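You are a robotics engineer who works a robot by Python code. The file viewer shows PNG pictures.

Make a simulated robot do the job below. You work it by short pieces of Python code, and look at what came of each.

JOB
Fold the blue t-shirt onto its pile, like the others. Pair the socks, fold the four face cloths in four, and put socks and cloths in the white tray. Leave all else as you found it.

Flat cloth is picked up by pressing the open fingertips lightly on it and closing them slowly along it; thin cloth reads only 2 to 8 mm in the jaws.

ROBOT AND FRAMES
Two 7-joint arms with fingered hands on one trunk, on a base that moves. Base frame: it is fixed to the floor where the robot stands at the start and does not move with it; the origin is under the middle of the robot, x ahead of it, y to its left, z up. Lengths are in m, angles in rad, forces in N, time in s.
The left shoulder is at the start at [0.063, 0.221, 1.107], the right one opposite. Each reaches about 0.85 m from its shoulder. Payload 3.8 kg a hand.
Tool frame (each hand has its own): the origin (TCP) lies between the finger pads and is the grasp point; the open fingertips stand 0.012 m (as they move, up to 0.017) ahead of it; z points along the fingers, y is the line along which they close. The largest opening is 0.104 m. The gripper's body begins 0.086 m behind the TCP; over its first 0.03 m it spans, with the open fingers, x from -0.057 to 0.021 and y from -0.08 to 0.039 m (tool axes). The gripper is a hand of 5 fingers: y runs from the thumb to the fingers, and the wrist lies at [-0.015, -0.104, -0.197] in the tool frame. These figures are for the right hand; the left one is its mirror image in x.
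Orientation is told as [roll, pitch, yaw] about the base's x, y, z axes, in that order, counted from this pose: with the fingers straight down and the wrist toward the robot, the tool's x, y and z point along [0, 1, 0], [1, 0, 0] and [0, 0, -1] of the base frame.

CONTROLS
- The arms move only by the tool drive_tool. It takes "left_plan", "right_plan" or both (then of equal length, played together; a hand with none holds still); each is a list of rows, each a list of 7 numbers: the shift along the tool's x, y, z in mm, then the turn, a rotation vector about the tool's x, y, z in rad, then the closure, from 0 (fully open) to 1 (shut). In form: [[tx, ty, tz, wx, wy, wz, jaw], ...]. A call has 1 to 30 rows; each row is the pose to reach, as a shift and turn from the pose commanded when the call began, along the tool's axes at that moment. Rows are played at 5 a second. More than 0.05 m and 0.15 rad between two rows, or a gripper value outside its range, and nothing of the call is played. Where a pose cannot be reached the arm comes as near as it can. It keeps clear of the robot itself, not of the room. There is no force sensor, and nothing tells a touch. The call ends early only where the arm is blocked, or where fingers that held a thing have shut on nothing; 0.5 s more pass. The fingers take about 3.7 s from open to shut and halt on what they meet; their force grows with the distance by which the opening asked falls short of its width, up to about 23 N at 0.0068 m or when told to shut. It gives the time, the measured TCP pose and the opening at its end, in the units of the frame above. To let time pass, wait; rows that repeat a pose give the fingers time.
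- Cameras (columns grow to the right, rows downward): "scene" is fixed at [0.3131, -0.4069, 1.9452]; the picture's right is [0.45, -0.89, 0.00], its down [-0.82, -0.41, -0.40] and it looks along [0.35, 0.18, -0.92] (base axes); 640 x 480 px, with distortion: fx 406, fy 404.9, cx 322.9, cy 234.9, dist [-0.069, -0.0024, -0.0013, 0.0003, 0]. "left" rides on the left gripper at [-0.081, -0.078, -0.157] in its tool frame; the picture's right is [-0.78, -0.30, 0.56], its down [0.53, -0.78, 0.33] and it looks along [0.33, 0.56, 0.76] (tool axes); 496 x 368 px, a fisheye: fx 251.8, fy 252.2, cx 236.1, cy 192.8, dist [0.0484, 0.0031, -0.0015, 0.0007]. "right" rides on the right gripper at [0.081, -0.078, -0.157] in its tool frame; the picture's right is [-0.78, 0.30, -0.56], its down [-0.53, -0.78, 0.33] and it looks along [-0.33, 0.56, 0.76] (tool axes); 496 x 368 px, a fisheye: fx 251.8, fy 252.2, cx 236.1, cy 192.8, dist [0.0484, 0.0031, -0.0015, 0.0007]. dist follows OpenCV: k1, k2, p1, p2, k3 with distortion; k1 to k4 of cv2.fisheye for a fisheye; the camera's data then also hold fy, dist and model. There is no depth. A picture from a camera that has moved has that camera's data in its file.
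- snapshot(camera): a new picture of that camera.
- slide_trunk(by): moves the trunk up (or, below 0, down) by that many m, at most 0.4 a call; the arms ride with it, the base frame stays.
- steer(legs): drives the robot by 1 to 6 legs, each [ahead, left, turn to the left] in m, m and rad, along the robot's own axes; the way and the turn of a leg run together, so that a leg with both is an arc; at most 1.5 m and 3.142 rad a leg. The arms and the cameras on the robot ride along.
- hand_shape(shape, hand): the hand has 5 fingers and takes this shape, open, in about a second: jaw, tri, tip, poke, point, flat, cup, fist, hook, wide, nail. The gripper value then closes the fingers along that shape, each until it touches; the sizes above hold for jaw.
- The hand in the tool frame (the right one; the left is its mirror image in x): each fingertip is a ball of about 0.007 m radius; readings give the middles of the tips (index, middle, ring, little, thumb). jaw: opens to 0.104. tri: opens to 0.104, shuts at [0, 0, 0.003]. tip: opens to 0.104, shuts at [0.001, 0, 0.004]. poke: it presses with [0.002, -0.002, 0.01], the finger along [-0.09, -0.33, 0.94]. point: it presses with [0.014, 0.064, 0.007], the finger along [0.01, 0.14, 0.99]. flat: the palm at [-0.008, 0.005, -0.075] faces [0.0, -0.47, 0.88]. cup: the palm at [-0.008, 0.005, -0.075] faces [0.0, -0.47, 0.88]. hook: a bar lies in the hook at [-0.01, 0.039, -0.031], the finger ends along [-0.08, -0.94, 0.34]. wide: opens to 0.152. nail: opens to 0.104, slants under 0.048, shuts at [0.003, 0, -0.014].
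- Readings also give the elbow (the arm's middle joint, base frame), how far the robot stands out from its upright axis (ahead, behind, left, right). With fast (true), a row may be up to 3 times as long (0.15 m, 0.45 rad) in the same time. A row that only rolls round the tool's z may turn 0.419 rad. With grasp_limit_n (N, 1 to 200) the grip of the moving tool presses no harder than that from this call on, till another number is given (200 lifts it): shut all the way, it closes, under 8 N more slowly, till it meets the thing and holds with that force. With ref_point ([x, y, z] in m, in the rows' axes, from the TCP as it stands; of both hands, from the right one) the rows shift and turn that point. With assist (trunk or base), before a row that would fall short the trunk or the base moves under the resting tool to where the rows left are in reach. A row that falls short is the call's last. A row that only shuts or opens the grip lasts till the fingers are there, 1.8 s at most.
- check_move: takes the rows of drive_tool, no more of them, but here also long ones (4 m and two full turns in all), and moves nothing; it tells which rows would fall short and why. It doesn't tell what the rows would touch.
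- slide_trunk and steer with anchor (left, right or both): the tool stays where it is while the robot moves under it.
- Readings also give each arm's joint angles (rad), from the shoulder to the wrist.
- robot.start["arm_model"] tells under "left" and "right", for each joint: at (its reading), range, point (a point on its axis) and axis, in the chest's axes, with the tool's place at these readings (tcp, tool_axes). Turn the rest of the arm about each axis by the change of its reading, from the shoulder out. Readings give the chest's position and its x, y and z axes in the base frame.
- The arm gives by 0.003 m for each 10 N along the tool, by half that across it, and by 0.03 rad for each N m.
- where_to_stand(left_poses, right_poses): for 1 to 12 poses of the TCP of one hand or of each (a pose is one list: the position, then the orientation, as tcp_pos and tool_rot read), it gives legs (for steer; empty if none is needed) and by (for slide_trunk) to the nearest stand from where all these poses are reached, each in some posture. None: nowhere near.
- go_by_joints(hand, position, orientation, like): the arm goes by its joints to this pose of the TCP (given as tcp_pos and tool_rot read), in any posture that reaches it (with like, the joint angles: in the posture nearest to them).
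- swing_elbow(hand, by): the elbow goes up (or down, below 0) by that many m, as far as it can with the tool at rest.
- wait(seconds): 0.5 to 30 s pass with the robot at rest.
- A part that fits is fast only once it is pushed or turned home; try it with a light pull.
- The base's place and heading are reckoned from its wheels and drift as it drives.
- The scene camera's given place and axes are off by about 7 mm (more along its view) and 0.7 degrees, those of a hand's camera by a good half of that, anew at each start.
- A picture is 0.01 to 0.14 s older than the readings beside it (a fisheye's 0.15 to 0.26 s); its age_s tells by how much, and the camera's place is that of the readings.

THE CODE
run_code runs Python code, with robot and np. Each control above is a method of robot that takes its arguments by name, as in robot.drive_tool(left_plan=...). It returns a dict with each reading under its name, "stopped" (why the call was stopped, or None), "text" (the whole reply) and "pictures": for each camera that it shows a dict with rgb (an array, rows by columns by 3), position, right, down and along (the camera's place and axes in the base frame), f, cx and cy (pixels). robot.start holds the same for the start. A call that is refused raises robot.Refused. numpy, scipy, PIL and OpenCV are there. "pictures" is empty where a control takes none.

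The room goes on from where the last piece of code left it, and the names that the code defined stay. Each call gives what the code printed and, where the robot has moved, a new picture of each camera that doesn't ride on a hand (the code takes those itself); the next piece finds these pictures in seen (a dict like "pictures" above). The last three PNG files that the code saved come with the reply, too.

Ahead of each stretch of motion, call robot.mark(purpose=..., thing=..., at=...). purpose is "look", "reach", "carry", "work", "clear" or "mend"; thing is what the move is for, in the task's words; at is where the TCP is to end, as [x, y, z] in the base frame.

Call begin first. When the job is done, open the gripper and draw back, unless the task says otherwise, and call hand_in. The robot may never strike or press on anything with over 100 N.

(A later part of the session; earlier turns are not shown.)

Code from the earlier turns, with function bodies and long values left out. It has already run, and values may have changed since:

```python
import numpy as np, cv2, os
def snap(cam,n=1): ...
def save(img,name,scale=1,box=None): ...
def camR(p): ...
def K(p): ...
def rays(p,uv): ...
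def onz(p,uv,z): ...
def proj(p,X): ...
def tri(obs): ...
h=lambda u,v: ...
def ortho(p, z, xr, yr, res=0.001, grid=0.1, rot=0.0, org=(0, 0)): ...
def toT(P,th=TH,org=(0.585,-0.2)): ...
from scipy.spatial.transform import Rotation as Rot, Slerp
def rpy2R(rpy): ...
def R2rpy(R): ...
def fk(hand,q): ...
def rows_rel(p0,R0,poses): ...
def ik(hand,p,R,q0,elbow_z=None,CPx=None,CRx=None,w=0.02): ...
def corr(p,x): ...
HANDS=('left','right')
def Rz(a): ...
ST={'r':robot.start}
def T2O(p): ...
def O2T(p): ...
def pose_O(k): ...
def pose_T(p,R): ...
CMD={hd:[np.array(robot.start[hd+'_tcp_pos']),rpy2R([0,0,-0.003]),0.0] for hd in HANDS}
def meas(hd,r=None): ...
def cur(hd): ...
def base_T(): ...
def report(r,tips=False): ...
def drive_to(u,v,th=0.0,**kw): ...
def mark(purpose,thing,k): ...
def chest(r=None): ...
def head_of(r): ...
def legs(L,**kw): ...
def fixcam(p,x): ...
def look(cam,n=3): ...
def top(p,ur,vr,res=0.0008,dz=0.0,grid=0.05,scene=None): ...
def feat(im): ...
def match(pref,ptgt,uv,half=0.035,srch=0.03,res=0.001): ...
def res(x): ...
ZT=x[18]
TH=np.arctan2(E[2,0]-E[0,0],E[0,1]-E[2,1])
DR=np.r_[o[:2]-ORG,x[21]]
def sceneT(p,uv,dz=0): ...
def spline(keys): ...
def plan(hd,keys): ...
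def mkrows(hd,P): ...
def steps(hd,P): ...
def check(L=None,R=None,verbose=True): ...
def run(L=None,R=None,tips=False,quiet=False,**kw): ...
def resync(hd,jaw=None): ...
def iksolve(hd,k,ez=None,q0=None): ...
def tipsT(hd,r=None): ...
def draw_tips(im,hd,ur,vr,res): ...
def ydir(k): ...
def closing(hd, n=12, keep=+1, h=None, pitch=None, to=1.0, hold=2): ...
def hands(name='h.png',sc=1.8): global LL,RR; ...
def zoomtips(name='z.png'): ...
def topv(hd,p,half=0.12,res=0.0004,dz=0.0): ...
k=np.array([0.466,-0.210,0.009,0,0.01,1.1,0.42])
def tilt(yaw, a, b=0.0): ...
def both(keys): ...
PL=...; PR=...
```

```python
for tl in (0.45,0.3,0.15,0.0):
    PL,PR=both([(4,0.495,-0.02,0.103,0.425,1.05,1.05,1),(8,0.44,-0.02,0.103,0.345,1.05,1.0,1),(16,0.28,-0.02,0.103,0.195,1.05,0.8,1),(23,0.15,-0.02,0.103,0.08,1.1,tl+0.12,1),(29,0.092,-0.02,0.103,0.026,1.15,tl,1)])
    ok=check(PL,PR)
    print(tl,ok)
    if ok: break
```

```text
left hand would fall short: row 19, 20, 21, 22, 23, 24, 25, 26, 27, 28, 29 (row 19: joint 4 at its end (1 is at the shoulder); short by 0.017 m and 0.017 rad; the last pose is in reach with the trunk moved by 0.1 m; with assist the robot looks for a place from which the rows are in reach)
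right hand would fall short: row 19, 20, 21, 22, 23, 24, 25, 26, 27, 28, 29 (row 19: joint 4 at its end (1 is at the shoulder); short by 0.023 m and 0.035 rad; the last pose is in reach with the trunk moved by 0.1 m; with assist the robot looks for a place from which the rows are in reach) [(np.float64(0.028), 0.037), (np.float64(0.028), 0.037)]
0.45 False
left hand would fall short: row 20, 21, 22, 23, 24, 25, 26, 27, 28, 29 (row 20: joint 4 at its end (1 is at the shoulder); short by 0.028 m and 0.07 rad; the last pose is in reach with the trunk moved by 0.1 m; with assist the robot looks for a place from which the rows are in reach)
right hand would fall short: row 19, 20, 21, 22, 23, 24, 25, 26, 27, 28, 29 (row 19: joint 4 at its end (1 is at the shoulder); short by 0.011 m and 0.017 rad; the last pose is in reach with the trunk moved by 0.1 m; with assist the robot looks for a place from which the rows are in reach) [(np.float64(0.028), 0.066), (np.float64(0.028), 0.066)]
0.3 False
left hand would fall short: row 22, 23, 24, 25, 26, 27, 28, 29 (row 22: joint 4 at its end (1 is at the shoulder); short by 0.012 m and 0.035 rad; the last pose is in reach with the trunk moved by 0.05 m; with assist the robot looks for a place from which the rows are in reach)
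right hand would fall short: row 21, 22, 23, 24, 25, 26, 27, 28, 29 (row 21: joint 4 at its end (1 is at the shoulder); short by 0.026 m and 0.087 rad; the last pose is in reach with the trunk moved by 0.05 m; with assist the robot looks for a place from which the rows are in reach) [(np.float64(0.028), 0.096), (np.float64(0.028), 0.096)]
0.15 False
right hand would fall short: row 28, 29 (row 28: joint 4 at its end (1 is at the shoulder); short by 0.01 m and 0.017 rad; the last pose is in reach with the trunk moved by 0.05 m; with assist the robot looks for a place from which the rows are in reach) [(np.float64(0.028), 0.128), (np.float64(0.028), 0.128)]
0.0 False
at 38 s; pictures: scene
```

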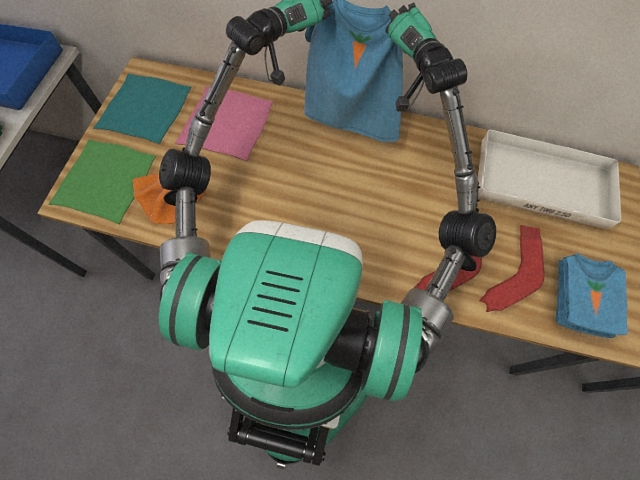

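```python
def trunk(by,anchor=None):
    r0=ST['r']; kw={'anchor':anchor} if anchor else {}
    r=robot.slide_trunk(by=by,**kw); ST['r']=r
    for hd in HANDS:
        if anchor not in (hd,'both'):
            CMD[hd][0]=CMD[hd][0]+np.array(r[hd+'_tcp_pos'])-np.array(r0[hd+'_tcp_pos'])
    report(r); print(r['chest position'],r['chest axes'][0],r['trunk travel left (down, up)']); return r
mark('work','blue t-shirt',[0.092,-0.12,0.026])
r=trunk(0.11,'both')
for tl in (0.45,0.35,0.25,0.15,0.0):
    PL,PR=both([(4,0.495,-0.02,0.103,0.425,1.05,1.05,1),(8,0.44,-0.02,0.103,0.345,1.05,0.95,1),(16,0.28,-0.02,0.103,0.195,1.05,0.5+tl*0.4,1),(23,0.15,-0.02,0.103,0.08,1.1,tl+0.08,1),(29,0.092,-0.02,0.103,0.026,1.15,tl,1)])
    ok=check(PL,PR,False)
    print(tl,ok)
    if ok: break
if ok:
    r=run(PL,PR,tips=True); hands()
else: check(PL,PR)
```

```text
t 40.3 stopped None base [-0.238 -0.043  0.015]
  left meas [ 0.502  0.081  0.482  0.984 -0.44  -1.298] err mm [ 2.  -2.3 -3.2] rot [-0.003  0.006 -0.005] w 0.0026 elbow z 1.189 q [ 1.42  0.51 -0.79  1.26  1.16 -0.7  -0.89]
  right meas [ 0.5   -0.124  0.483 -0.988 -0.443  1.295] err mm [ 0.2 -0.6 -1.8] rot [-0.001  0.003  0.002] w 0.0088 elbow z 1.1932 q [ 1.44  0.47 -0.84  1.3   1.02 -0.69 -0.73]
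[0.3501, -0.3005, 1.2317] [0.9715, 0.2275, -0.067] [-0.299, 0.157]
0.45 True
t 47.0 stopped None base [-0.238 -0.043  0.015]
  left meas [ 0.091  0.084  0.026  0.41  -0.175 -1.19 ] err mm [-0.7  1.2 -0.1] rot [-0.005  0.004 -0.002] w 0.0026 elbow z 1.0989 q [-0.    1.2  -0.77  2.35  0.26 -0.47  0.02]
    tips [[-0.0056, 0.0116, 0.0043], [0.0107, 0.0083, 0.003], [0.0269, 0.004, 0.0002], [0.0433, 0.0067, -0.0121], [-0.0016, -0.0028, 0.0018]]
  right meas [ 0.092 -0.123  0.026 -0.415 -0.181  1.187] err mm [ 0.3 -0.5  0.3] rot [ 0.    -0.002 -0.001] w 0.0087 elbow z 1.061 q [ 0.1   1.05 -0.9   2.35  0.12 -0.62  0.1 ]
    tips [[0.0061, 0.0115, 0.004], [-0.0108, 0.0124, 0.0036], [-0.0277, 0.0065, 0.0013], [-0.0418, 0.0077, -0.012], [0.0004, -0.0055, 0.0009]]
at 47 s; pictures: scene, h.png
```

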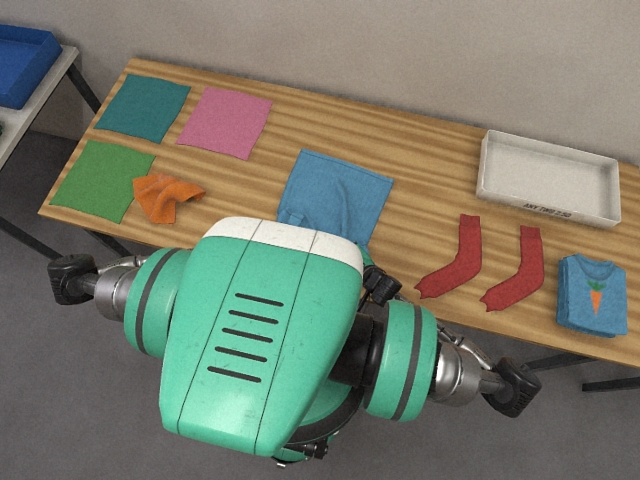

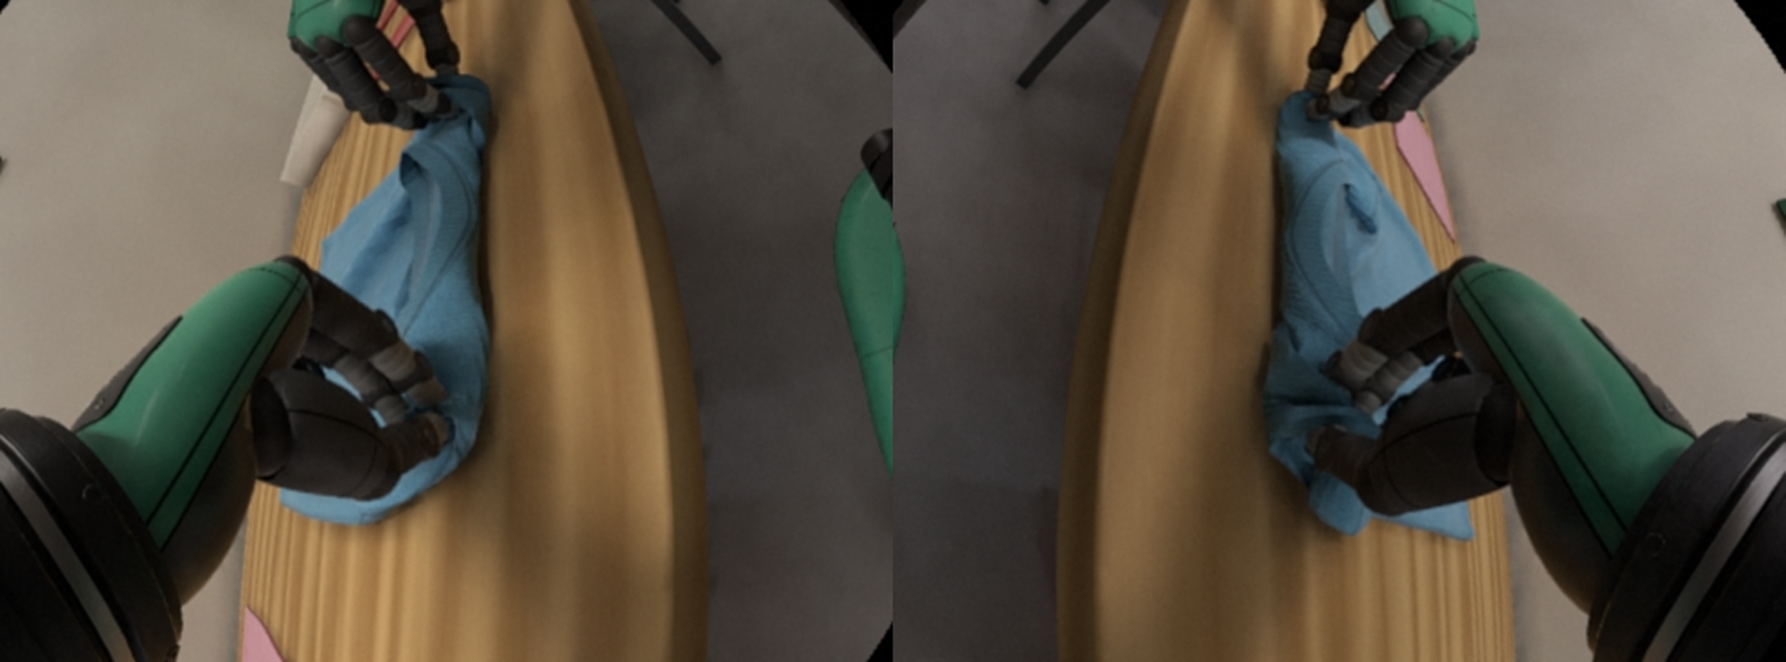

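```python
SS=look('scene',8)
save(top(SS,(-0.05,0.65),(-0.37,0.33),0.0008),'o.png')
save(np.hstack([cv2.rotate(LL['rgb'][0:320,100:330],cv2.ROTATE_90_CLOCKWISE),cv2.rotate(RR['rgb'][0:320,166:396],cv2.ROTATE_90_COUNTERCLOCKWISE)]),'z.png',2.8)
```

```text
at 47 s; pictures: o.png, z.png
```

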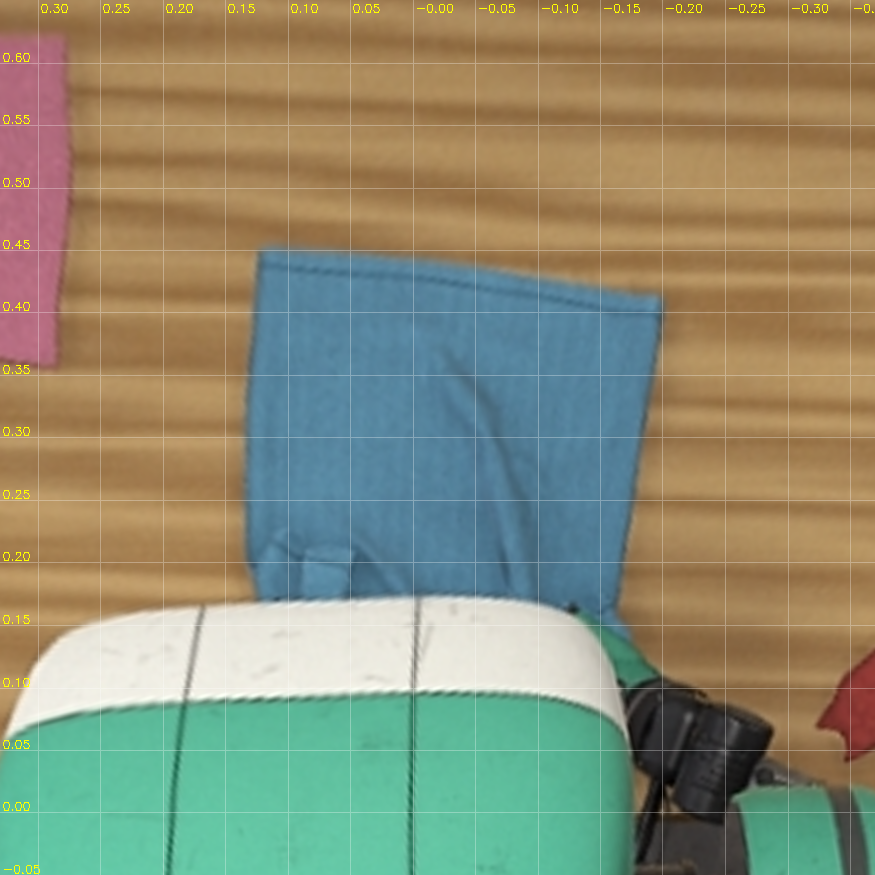

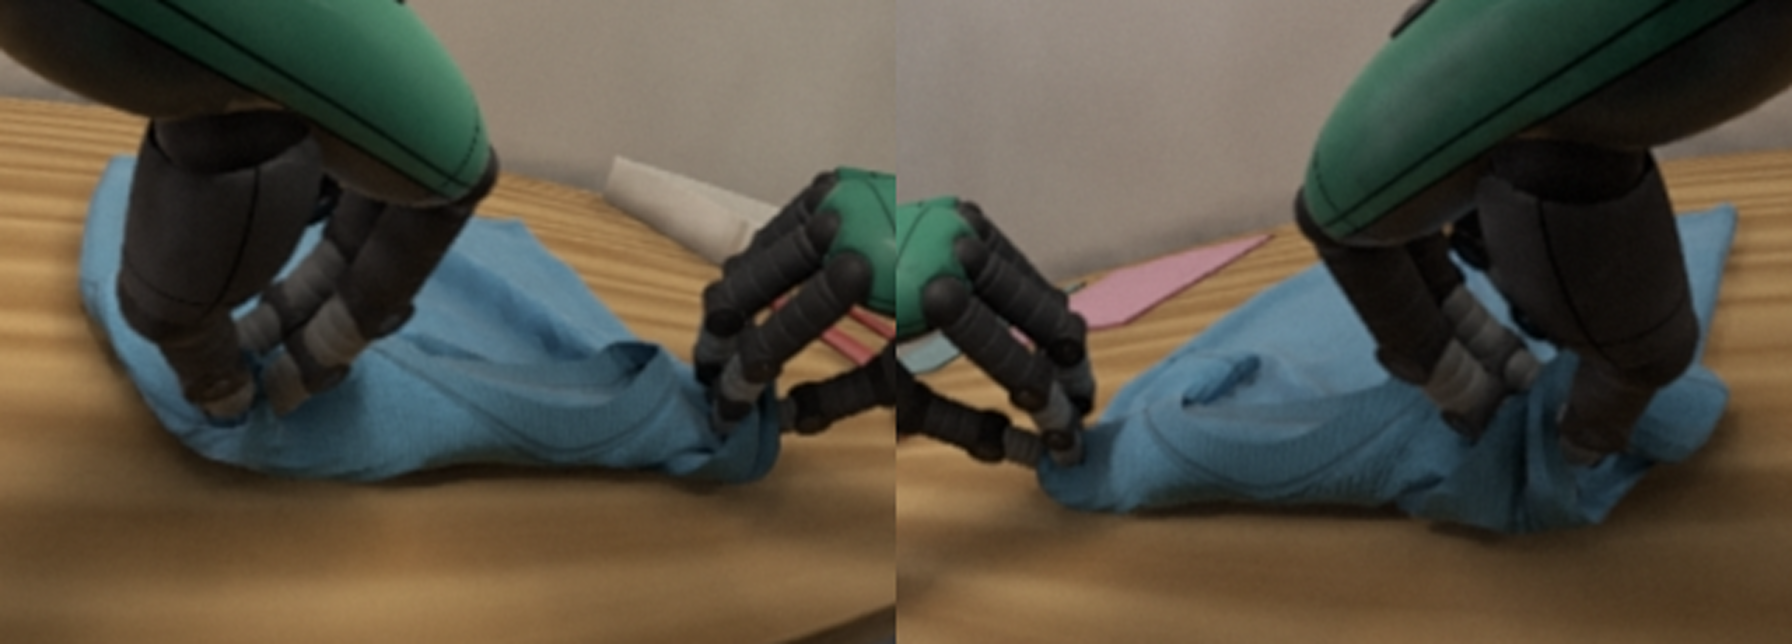

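```python
def simik(hd,P,dbase=(0,0),q0=None,ez=None,show=3):
    cp,cr=chest(); cp=cp+Rz(TH+DR[2])@np.r_[dbase,0]; q=np.array(ST['r'][hd+'_joint angles']) if q0 is None else q0
    for i,k in enumerate(P):
        p,R=pose_O(k); q,e,er,el=ik(hd,p,R,q,ez,cp,cr)
        if i%show==show-1 or i==len(P)-1 or e>0.002: print(hd,i+1,q.round(2),round(e,3),round(er,3),'elbow',(O2T(el)-[0,0,ZT]).round(2))
    return q
def rplan(hd,keys):
    # like plan, but turns the shortest way between keys (no Euler trouble)
    keys=[(0,cur(hd))]+[(n,np.array(k,float)) for n,k in keys]
    Y=spline(keys); Rs=Rot.from_matrix([rpy2R(k[3:6]) for n,k in keys])
    ang=np.r_[0,np.cumsum([(Rs[i].inv()*Rs[i+1]).magnitude()+1e-6 for i in range(len(keys)-1)])]
    a=np.clip(spline([(n,[x]) for (n,k),x in zip(keys,ang)])[:,0],0,ang[-1])
    Y[:,3:6]=[R2rpy(m) for m in Slerp(ang,Rs)(a).as_matrix()]
    return Y
plan=rplan
PL,PR=both([(7,0.06,-0.02,0.104,0.05,1.35,1.1,1),(17,0.018,-0.02,0.104,0.042,1.5,2.05,1)])
simik('left',PL,(-0.21,0)); simik('right',PR,(-0.21,0))
# clearance of the hand's box to the table top
def clearance(hd,k,jaw=1.0):
    p,R=np.array(k[:3]),rpy2R(k[3:6]); sx=1 if hd=='right' else -1
    w=0.052*(1-jaw)
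    pts=[(0.006,0.007+w,0.004,0.007),(0,-0.008-w,0.003,0.008),(-0.028,0.008+w,0,0.007),(0.012,0.025+w*.7,-0.015,0.009),(0.012,0.035+w*.3,-0.045,0.012),(-0.045,0.035+w*.3,-0.045,0.012),(0.005,-0.025-w*.6,-0.04,0.014),(0.0,-0.05,-0.086,0.028),(0.0,0.015,-0.086,0.024),(-0.035,0.015,-0.086,0.024),(0.081,-0.078,-0.157,0.025),(-0.015,-0.104,-0.197,0.055),(-0.015,-0.07,-0.15,0.045)]
    out=[]
    for x,y,z,rad in pts:
        q=p+R@np.array([sx*x,y,z]); out.append(np.hypot(min(q[0],0),max(q[2],0,-0.04-q[2]))-rad if not(q[0]>0 and q[2]<0) else q[2]-rad)
    return np.array(out)
print([round(float(clearance('right',k).min()),3) for k in PR], clearance('right',PR[-1],0.5))
```

```text
left 3 [ 0.5   0.83 -0.86  1.8   0.84 -0.45 -0.69] 0.0 0.0 elbow [-0.31  0.38  0.23]
left 6 [ 0.22  0.83 -0.7   1.89  0.48 -0.19 -0.78] 0.0 0.0 elbow [-0.37  0.38  0.21]
left 9 [-0.02  0.7  -0.56  1.84  0.26  0.1  -1.  ] 0.0 0.0 elbow [-0.41  0.35  0.18]
left 12 [-0.09  0.54 -0.51  1.63  0.11  0.54 -1.26] 0.0 0.0 elbow [-0.44  0.32  0.16]
left 15 [-0.04  0.44 -0.51  1.39  0.02  0.9  -1.43] 0.0 0.0 elbow [-0.42  0.29  0.14]
left 17 [-0.02  0.42 -0.52  1.32 -0.    0.98 -1.47] 0.0 0.0 elbow [-0.42  0.28  0.14]
right 3 [ 0.56  0.77 -0.96  1.81  0.59 -0.49 -0.43] 0.0 0.0 elbow [-0.29 -0.45  0.23]
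right 6 [ 0.25  0.74 -0.76  1.9   0.14 -0.28 -0.49] 0.0 0.0 elbow [-0.35 -0.45  0.19]
right 9 [-0.04  0.54 -0.53  1.85 -0.17  0.02 -0.71] 0.0 0.0 elbow [-0.41 -0.4   0.16]
right 12 [-0.17  0.3  -0.38  1.64 -0.3   0.49 -1.06] 0.0 0.0 elbow [-0.45 -0.34  0.14]
right 15 [-0.12  0.2  -0.33  1.4  -0.33  0.87 -1.3 ] 0.0 0.0 elbow [-0.44 -0.31  0.13]
right 17 [-0.1   0.18 -0.32  1.33 -0.34  0.96 -1.36] 0.0 0.0 elbow [-0.43 -0.31  0.13]
[0.015, 0.019, 0.023, 0.028, 0.033, 0.036, 0.037, 0.037, 0.036, 0.03, 0.025, 0.019, 0.015, 0.012, 0.01, 0.009, 0.009] [0.034 0.033 0.062 0.018 0.01  0.065 0.008 0.029 0.035 0.058 0.081 0.105 0.075]
at 47 s; pictures: none, as the robot has not moved
```

```python
mark('work','blue t-shirt',[0.015,-0.124,0.048])
r=legs([[-0.21,0,0]],anchor='both')
print(r['text'][:300])
PL,PR=both([(7,0.06,-0.02,0.104,0.052,1.35,1.1,1),(18,0.015,-0.02,0.104,0.048,1.5,2.05,1)])
if check(PL,PR):
    r=run(PL,PR,tips=True); hands()
    SS=look('scene',6); save(top(SS,(-0.15,0.55),(-0.37,0.33),0.0008),'o.png')
```

```text
t 52.1 stopped None base [-0.439 -0.046  0.015]
  left meas [ 0.097  0.086  0.026  0.414 -0.173 -1.187] err mm [ 4.5  3.1 -0.2] rot [-0.001  0.006  0.001] w 0.0026 elbow z 1.0631 q [ 0.71  0.84 -1.04  1.68  1.08 -0.52 -0.65]
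  right meas [ 0.098 -0.121  0.026 -0.419 -0.18   1.189] err mm [6.2 1.8 0. ] rot [-0.004 -0.001  0.001] w 0.0087 elbow z 1.0511 q [ 0.73  0.75 -1.08  1.69  0.84 -0.55 -0.42]
time: 52.1
left_tcp_pos: [0.6558, -0.0987, 0.8344]
left_tool_rot: [0.414, -0.173, -0.969]
left_width: 0.0026
left_shape: jaw
left_fingertips: [[-0.0056, 0.0116, 0.0043], [0.0107, 0.0083, 0.003], [0.0269, 0.004, 0.0002], [0.0433, 0.0067, -0.0121], [-0.0016, -0.0028, 0.0018]]
left_joint angles: [0.71,
every row is in reach [(np.float64(0.008), 0.129), (np.float64(0.008), 0.129)]
t 56.0 stopped None base [-0.439 -0.046  0.015]
  left meas [ 0.02   0.087  0.049  2.051 -0.058 -1.602] err mm [4.6 2.7 0.5] rot [-0.     0.005  0.001] w 0.0025 elbow z 0.945 q [-0.09  0.34 -0.36  1.35 -0.2   0.98 -1.36]
    tips [[-0.0061, 0.0117, 0.0049], [0.0107, 0.0084, 0.0027], [0.0269, 0.004, 0.0002], [0.0433, 0.0067, -0.0121], [-0.0019, -0.0026, 0.0017]]
  right meas [ 0.021 -0.122  0.048 -2.056 -0.063  1.606] err mm [ 5.8  1.6 -0.1] rot [-0.005 -0.     0.002] w 0.0083 elbow z 0.936 q [-0.1   0.19 -0.33  1.34 -0.32  0.95 -1.38]
    tips [[0.0063, 0.0121, 0.0034], [-0.011, 0.0116, 0.0035], [-0.0282, 0.0046, 0.0012], [-0.0418, 0.0077, -0.012], [0.0002, -0.005, 0.0011]]
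at 57 s; pictures: scene, h.png, o.png
```

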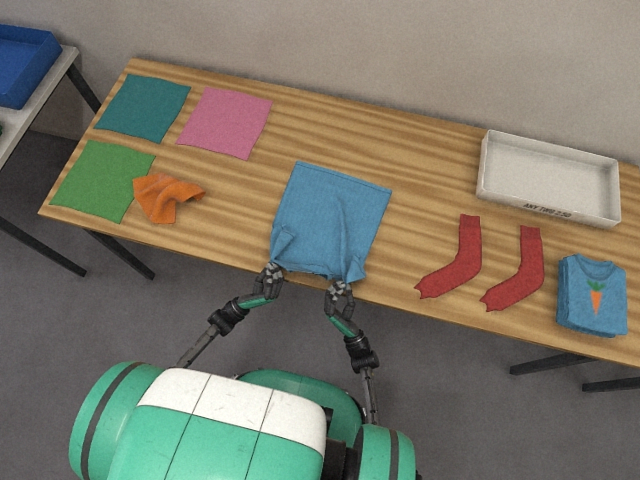

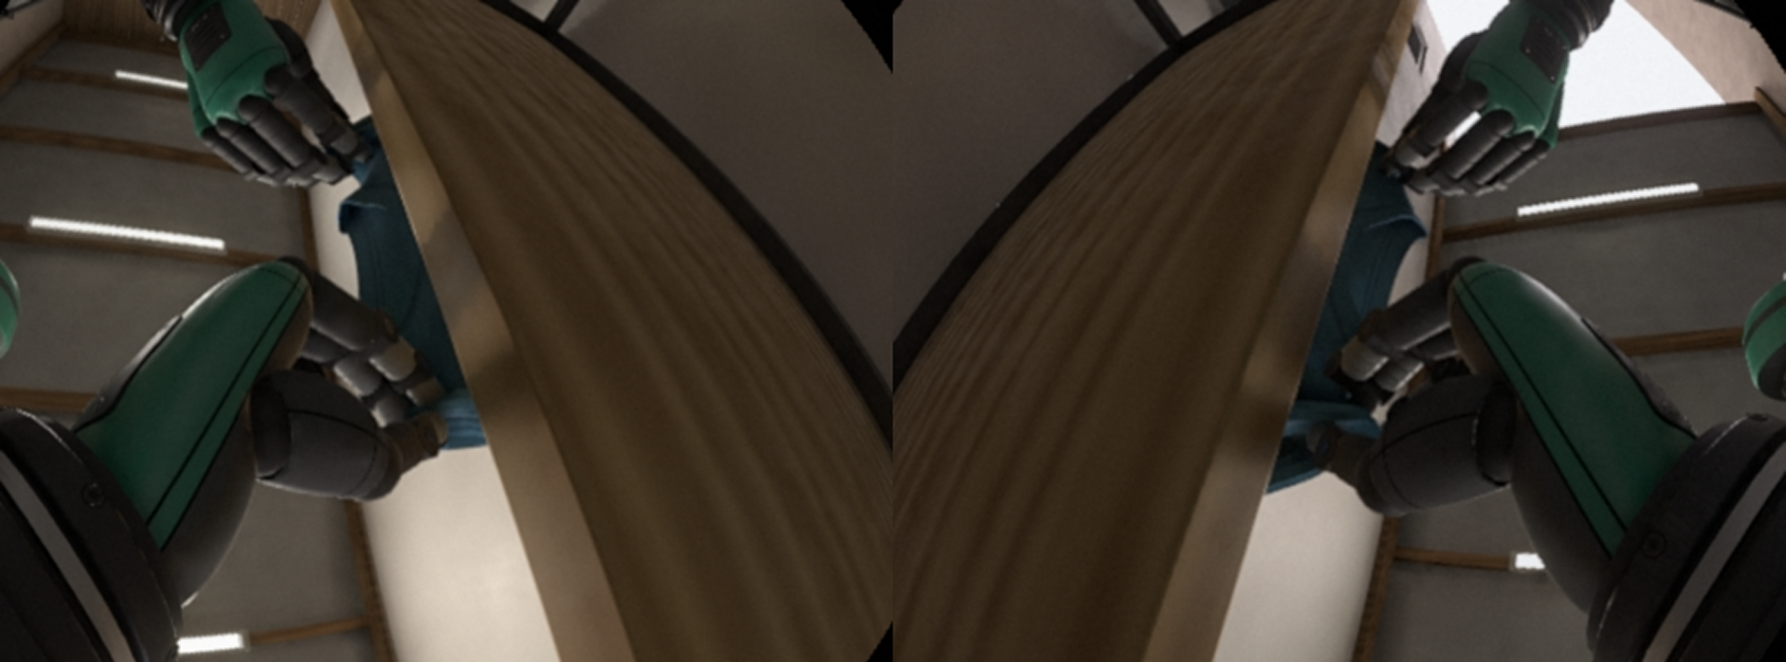

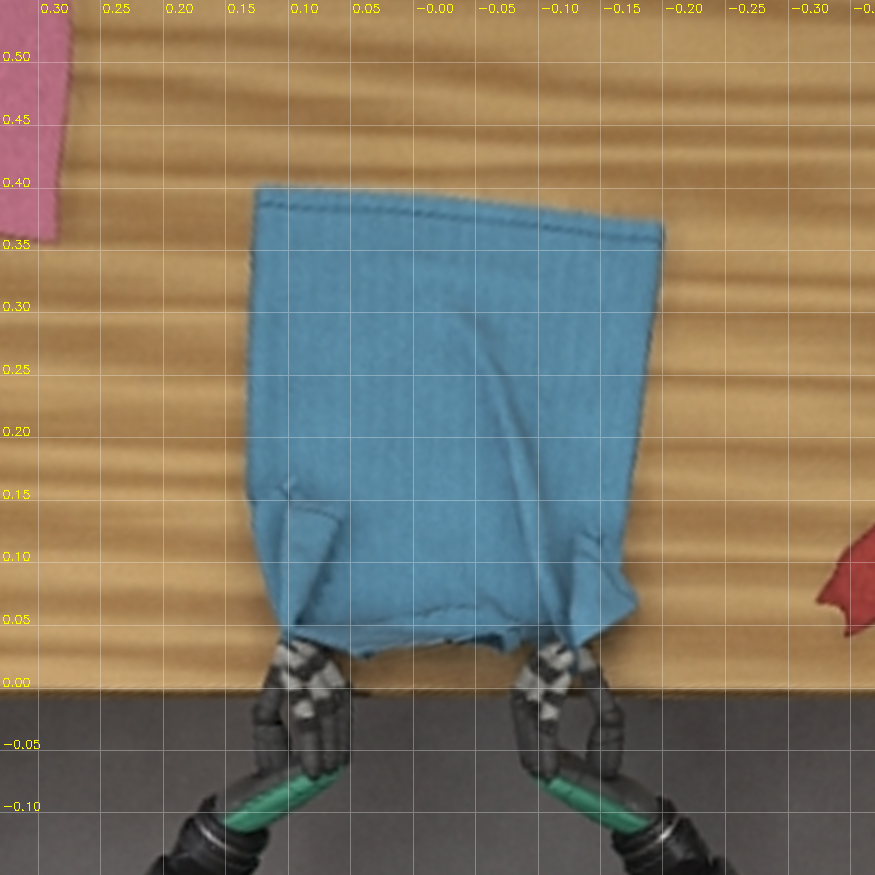

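```python
def shiftcmd(hd,d): CMD[hd][0]=CMD[hd][0]+Rz(TH+DR[2])@np.array(d,float)
shiftcmd('left',[0.005,0.002,0]); shiftcmd('right',[0.0055,0.002,0])
PL,PR=both([(4,0.004,-0.018,0.105,0.036,1.55,2.25,1),(12,-0.004,-0.018,0.112,0.028,1.55,2.25,0.62),(19,-0.075,-0.018,0.13,0.01,1.55,2.1,0.45)])
print([round(float(clearance('right',k,k[6]).min()),3) for k in PR])
mark('clear','blue t-shirt',PR[-1])
if check(PL,PR) and min(clearance('right',k,k[6]).min() for k in PR)>0.004:
    r=run(PL,PR); hands()
    SS=look('scene',6); save(top(SS,(-0.15,0.55),(-0.37,0.33),0.0008),'o.png')
```

```text
[0.011, 0.009, 0.009, 0.009, 0.007, 0.006, 0.006, 0.005, 0.005, 0.004, 0.004, 0.004, 0.007, 0.017, 0.026, 0.037, 0.049, 0.059, 0.062]
every row is in reach [(np.float64(0.015), 0.071), (np.float64(0.015), 0.071)]
t 61.1 stopped None base [-0.439 -0.046  0.015]
  left meas [-0.075  0.113  0.011  2.098 -0.016 -1.585] err mm [-0.5  0.8  1. ] rot [-0.002  0.002 -0.004] w 0.056 elbow z 0.956 q [-0.29  0.36 -0.31  1.33 -0.21  1.19 -1.49]
  right meas [-0.075 -0.149  0.009 -2.105 -0.021  1.584] err mm [ 0.3 -1.2 -0.6] rot [-0.005 -0.003  0.003] w 0.0566 elbow z 0.948 q [-0.29  0.26 -0.35  1.33 -0.24  1.14 -1.57]
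at 61 s; pictures: scene, h.png, o.png
```

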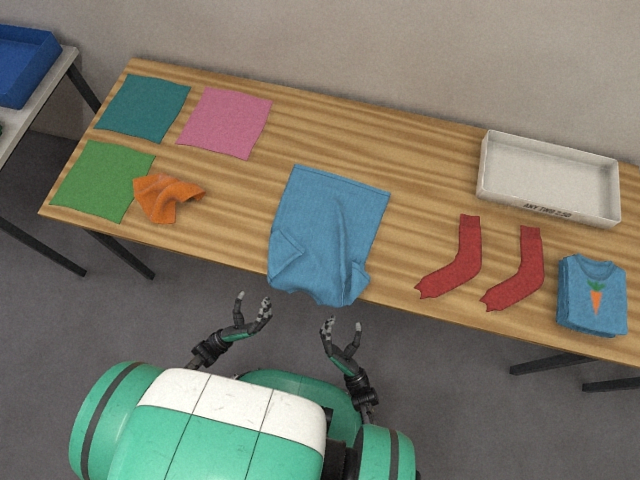

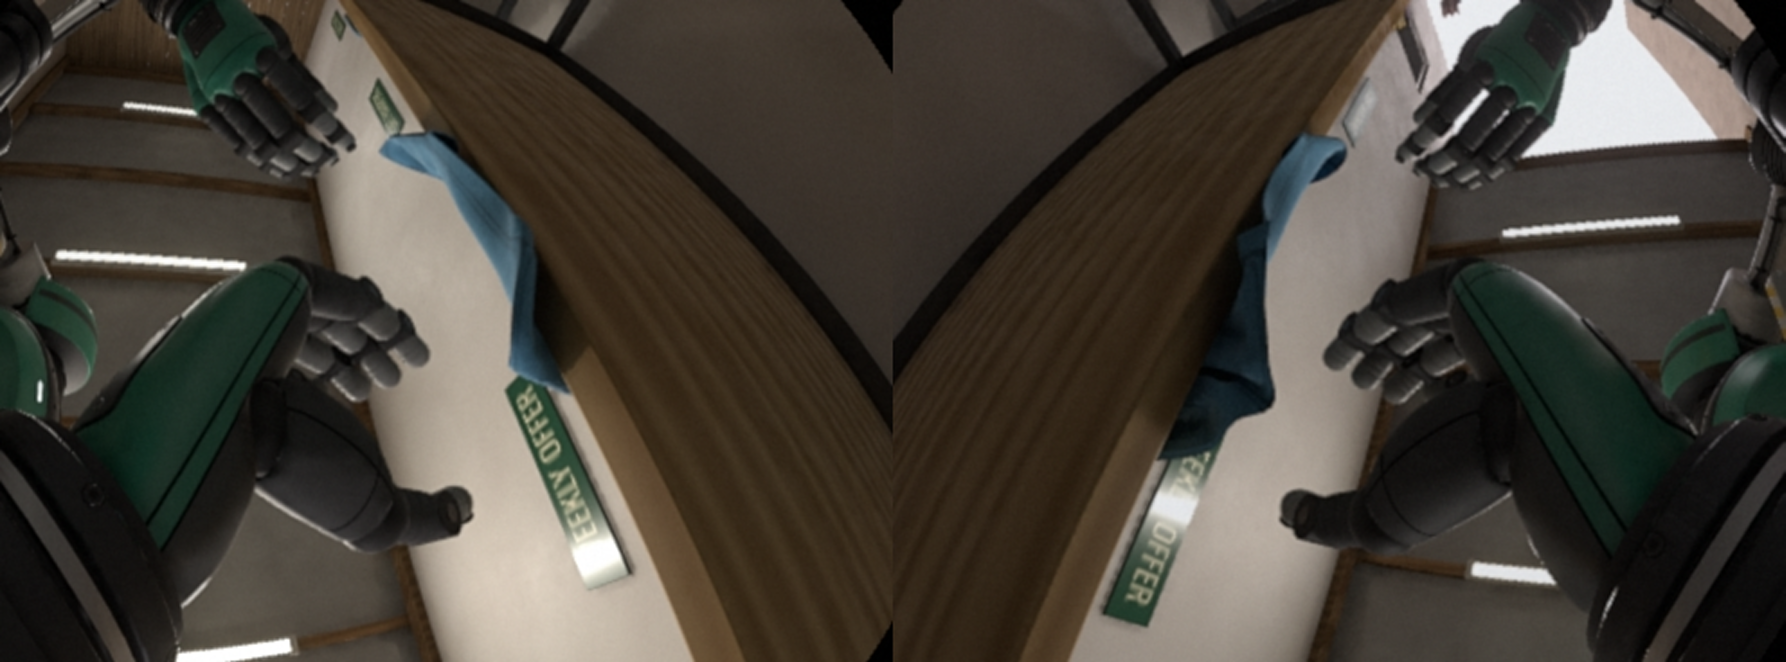

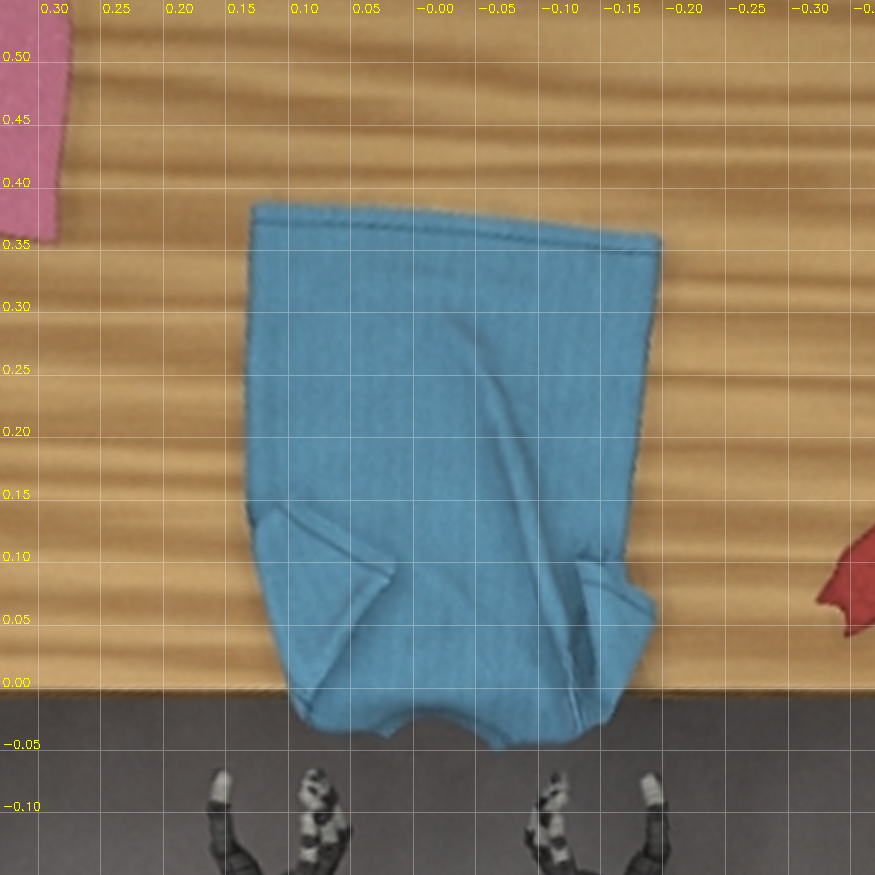

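```python
mark('reach','blue t-shirt',[0.05,-0.19,0.03])
PL=plan('left',[(7,[-0.07,0.12,0.11]+tilt(-1.45,1.35)+[0.45]),(20,[0.05,0.10,0.13]+tilt(-0.7,0)+[0.45])])
PR=plan('right',[(7,[-0.08,-0.16,0.11]+tilt(1.5,1.35)+[0.45]),(20,[-0.02,-0.22,0.13]+tilt(1.3,0)+[0.45])])
print(min(clearance('right',k,k[6]).min() for k in PR),min(clearance('left',k,k[6]).min() for k in PL))
if check(PL,PR):
    r=run(PL,PR); hands()
    save(np.hstack([top(LL,(-0.08,0.32),(-0.22,0.18),0.0005),top(RR,(-0.08,0.32),(-0.30,0.10),0.0005)]),'o.png')
```

```text
0.0633807243443935 0.06300299909597122
every row is in reach [(np.float64(0.021), 0.155), (np.float64(0.021), 0.142)]
Traceback (most recent call last):
  File "code29", line 7, in <module>
    r=run(PL,PR); hands()
  File "code12", line 28, in run
    r=robot.drive_tool(**a,**kw); ST['r']=r
Refused: row 11 steps farther than a row can; nothing moved
at 61 s; pictures: scene
```

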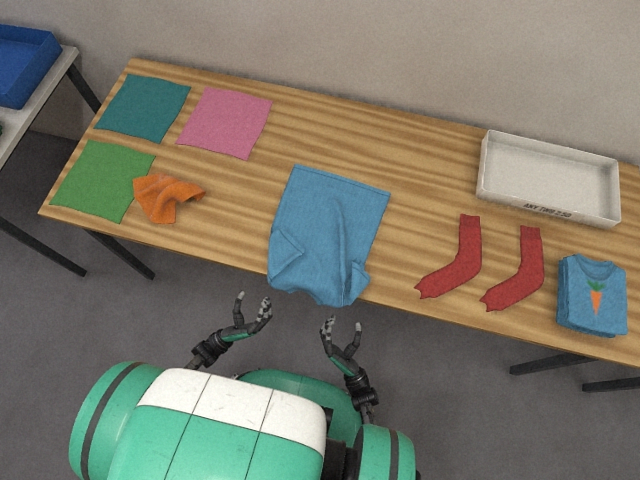

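```python
PL=plan('left',[(8,[-0.07,0.12,0.11]+tilt(-1.45,1.35)+[0.45]),(23,[0.05,0.10,0.13]+tilt(-0.7,0)+[0.45])])
PR=plan('right',[(8,[-0.08,-0.16,0.11]+tilt(1.5,1.35)+[0.45]),(23,[-0.02,-0.22,0.13]+tilt(1.3,0)+[0.45])])
if check(PL,PR):
    r=run(PL,PR); hands()
    save(np.hstack([top(LL,(-0.08,0.32),(-0.22,0.18),0.0005),top(RR,(-0.08,0.32),(-0.30,0.10),0.0005)]),'o.png')
```

```text
every row is in reach [(np.float64(0.018), 0.134), (np.float64(0.018), 0.125)]
t 66.4 stopped None base [-0.439 -0.046  0.015]
  left meas [ 0.05   0.101  0.13   0.     0.009 -0.702] err mm [-0.3  0.8  0.2] rot [ 0.     0.009 -0.002] w 0.056 elbow z 0.9871 q [ 0.44  0.44 -0.3   1.92  0.75 -1.48 -0.21]
  right meas [-0.02  -0.22   0.13  -0.004  0.     1.298] err mm [ 0.3 -0.3 -0.5] rot [-0.004  0.    -0.002] w 0.0566 elbow z 1.0611 q [ 0.44  0.92 -0.42  1.99  1.42 -1.32 -0.68]
at 66 s; pictures: scene, h.png, o.png
```

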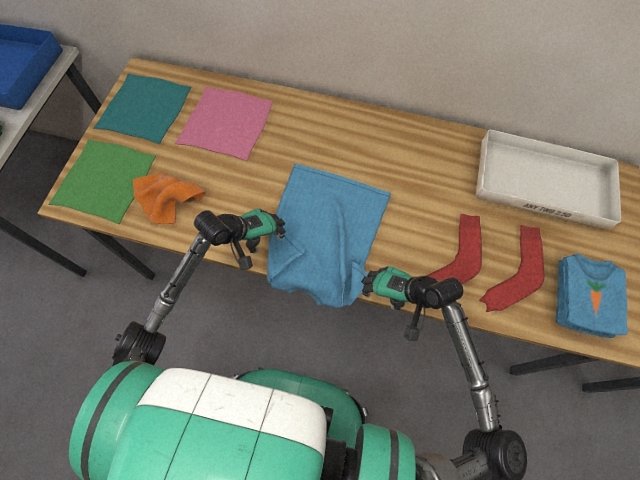

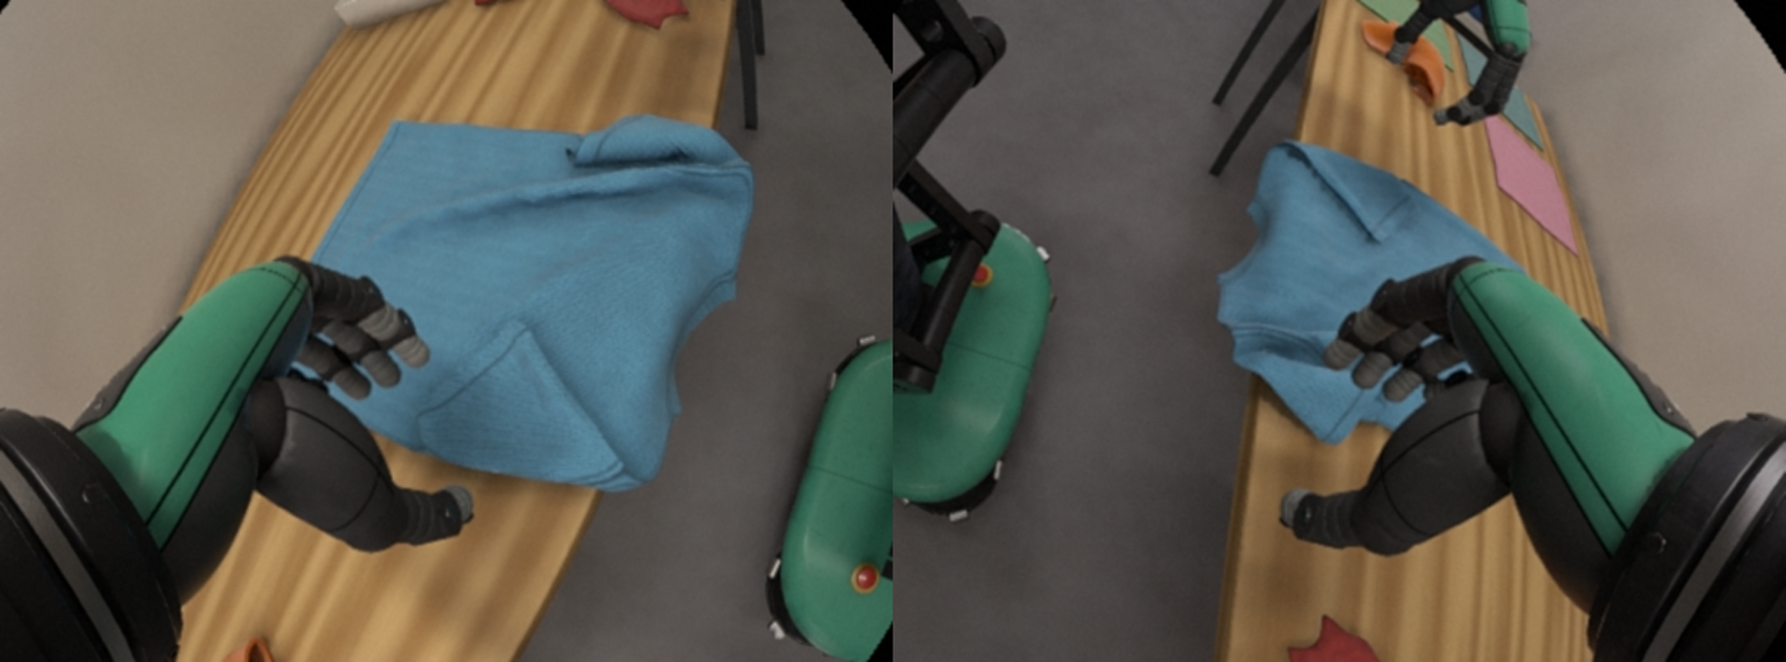

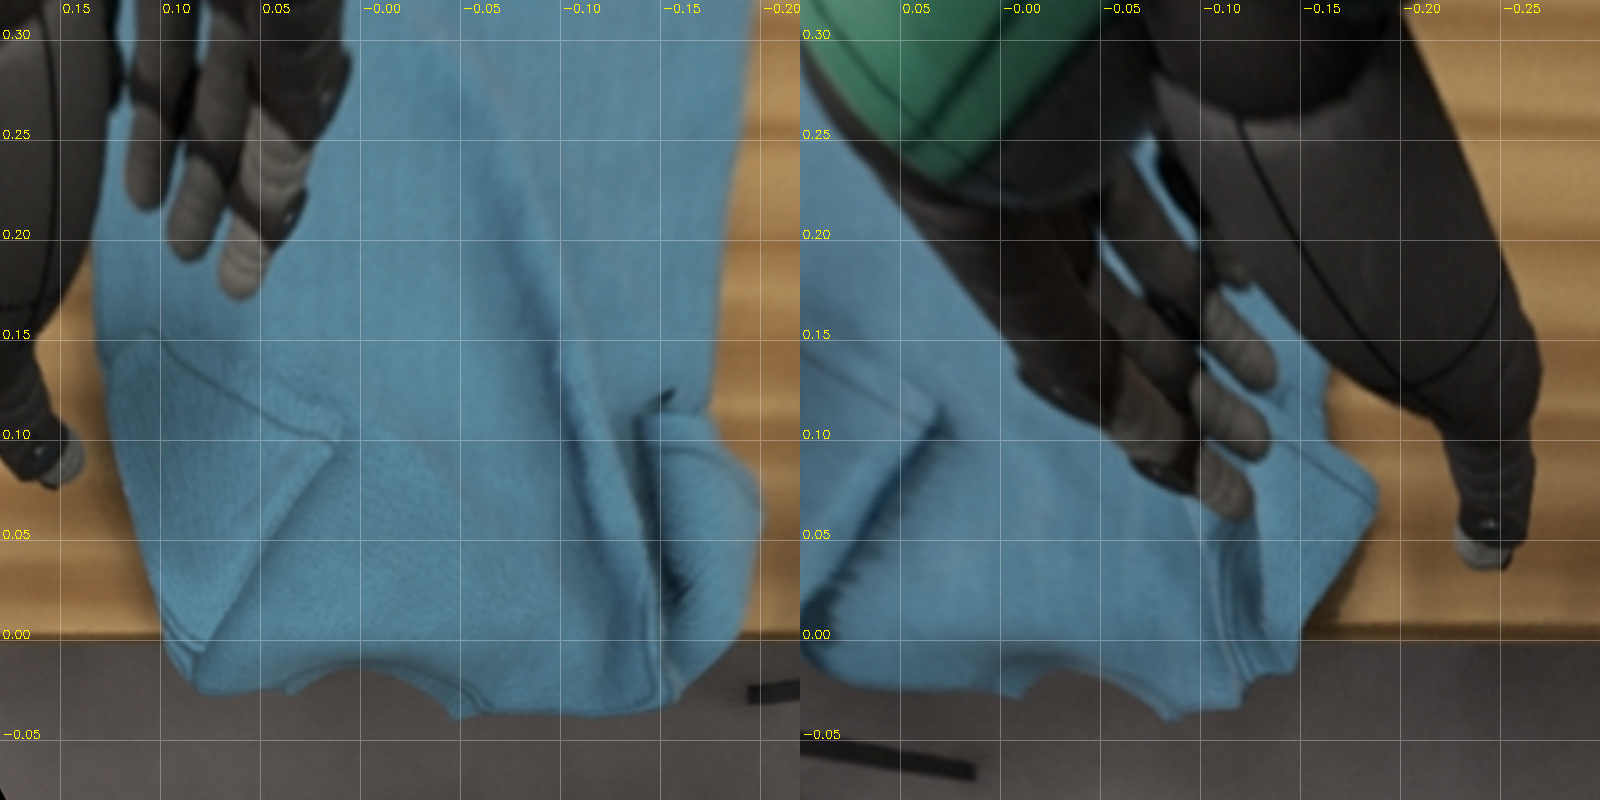

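```python
def tcp_for_tip(hd,tipT,rpy,jaw,which='index'):
    w=0.0075+0.052*(1-jaw); sx=1 if hd=='right' else -1
    t={'index':(0.006*sx,w,0.0042),'thumb':(0,-w,0.003),'mid':(-0.0025*sx,w,0.0042)}[which]
    return np.array(tipT)-rpy2R(rpy)@np.array(t)
kL=[0.093,0.036,0.04,0,0,0.15,0.27]
rp=[0,0.3,1.4]; p=tcp_for_tip('right',[0.058,-0.176,0.045],rp,0.55); kR=list(p)+rp+[0.55]
PL=plan('left',[(10,kL)]); PR=plan('right',[(10,kR)])
if check(PL,PR):
    r=run(PL,PR); hands()
    save(np.hstack([topv('left',LL,0.13,0.0004,0.01),topv('right',RR,0.13,0.0004,0.01)]),'o.png')
```

```text
every row is in reach [(np.float64(0.018), 0.126), (np.float64(0.016), 0.047)]
t 68.9 stopped None base [-0.439 -0.046  0.015]
  left meas [0.093 0.037 0.04  0.005 0.004 0.154] err mm [-0.3  1.4 -0.1] rot [0.005 0.004 0.004] w 0.0746 elbow z 0.97 q [ 0.48  0.21 -0.62  1.66 -0.04 -1.42  0.76]
  right meas [ 0.06  -0.205  0.059 -0.005  0.302  1.402] err mm [1.  0.1 0.4] rot [-0.005  0.002  0.002] w 0.0462 elbow z 1.0501 q [ 0.8   0.59 -0.76  1.5   1.12 -1.49 -0.81]
at 69 s; pictures: scene, h.png, o.png
```

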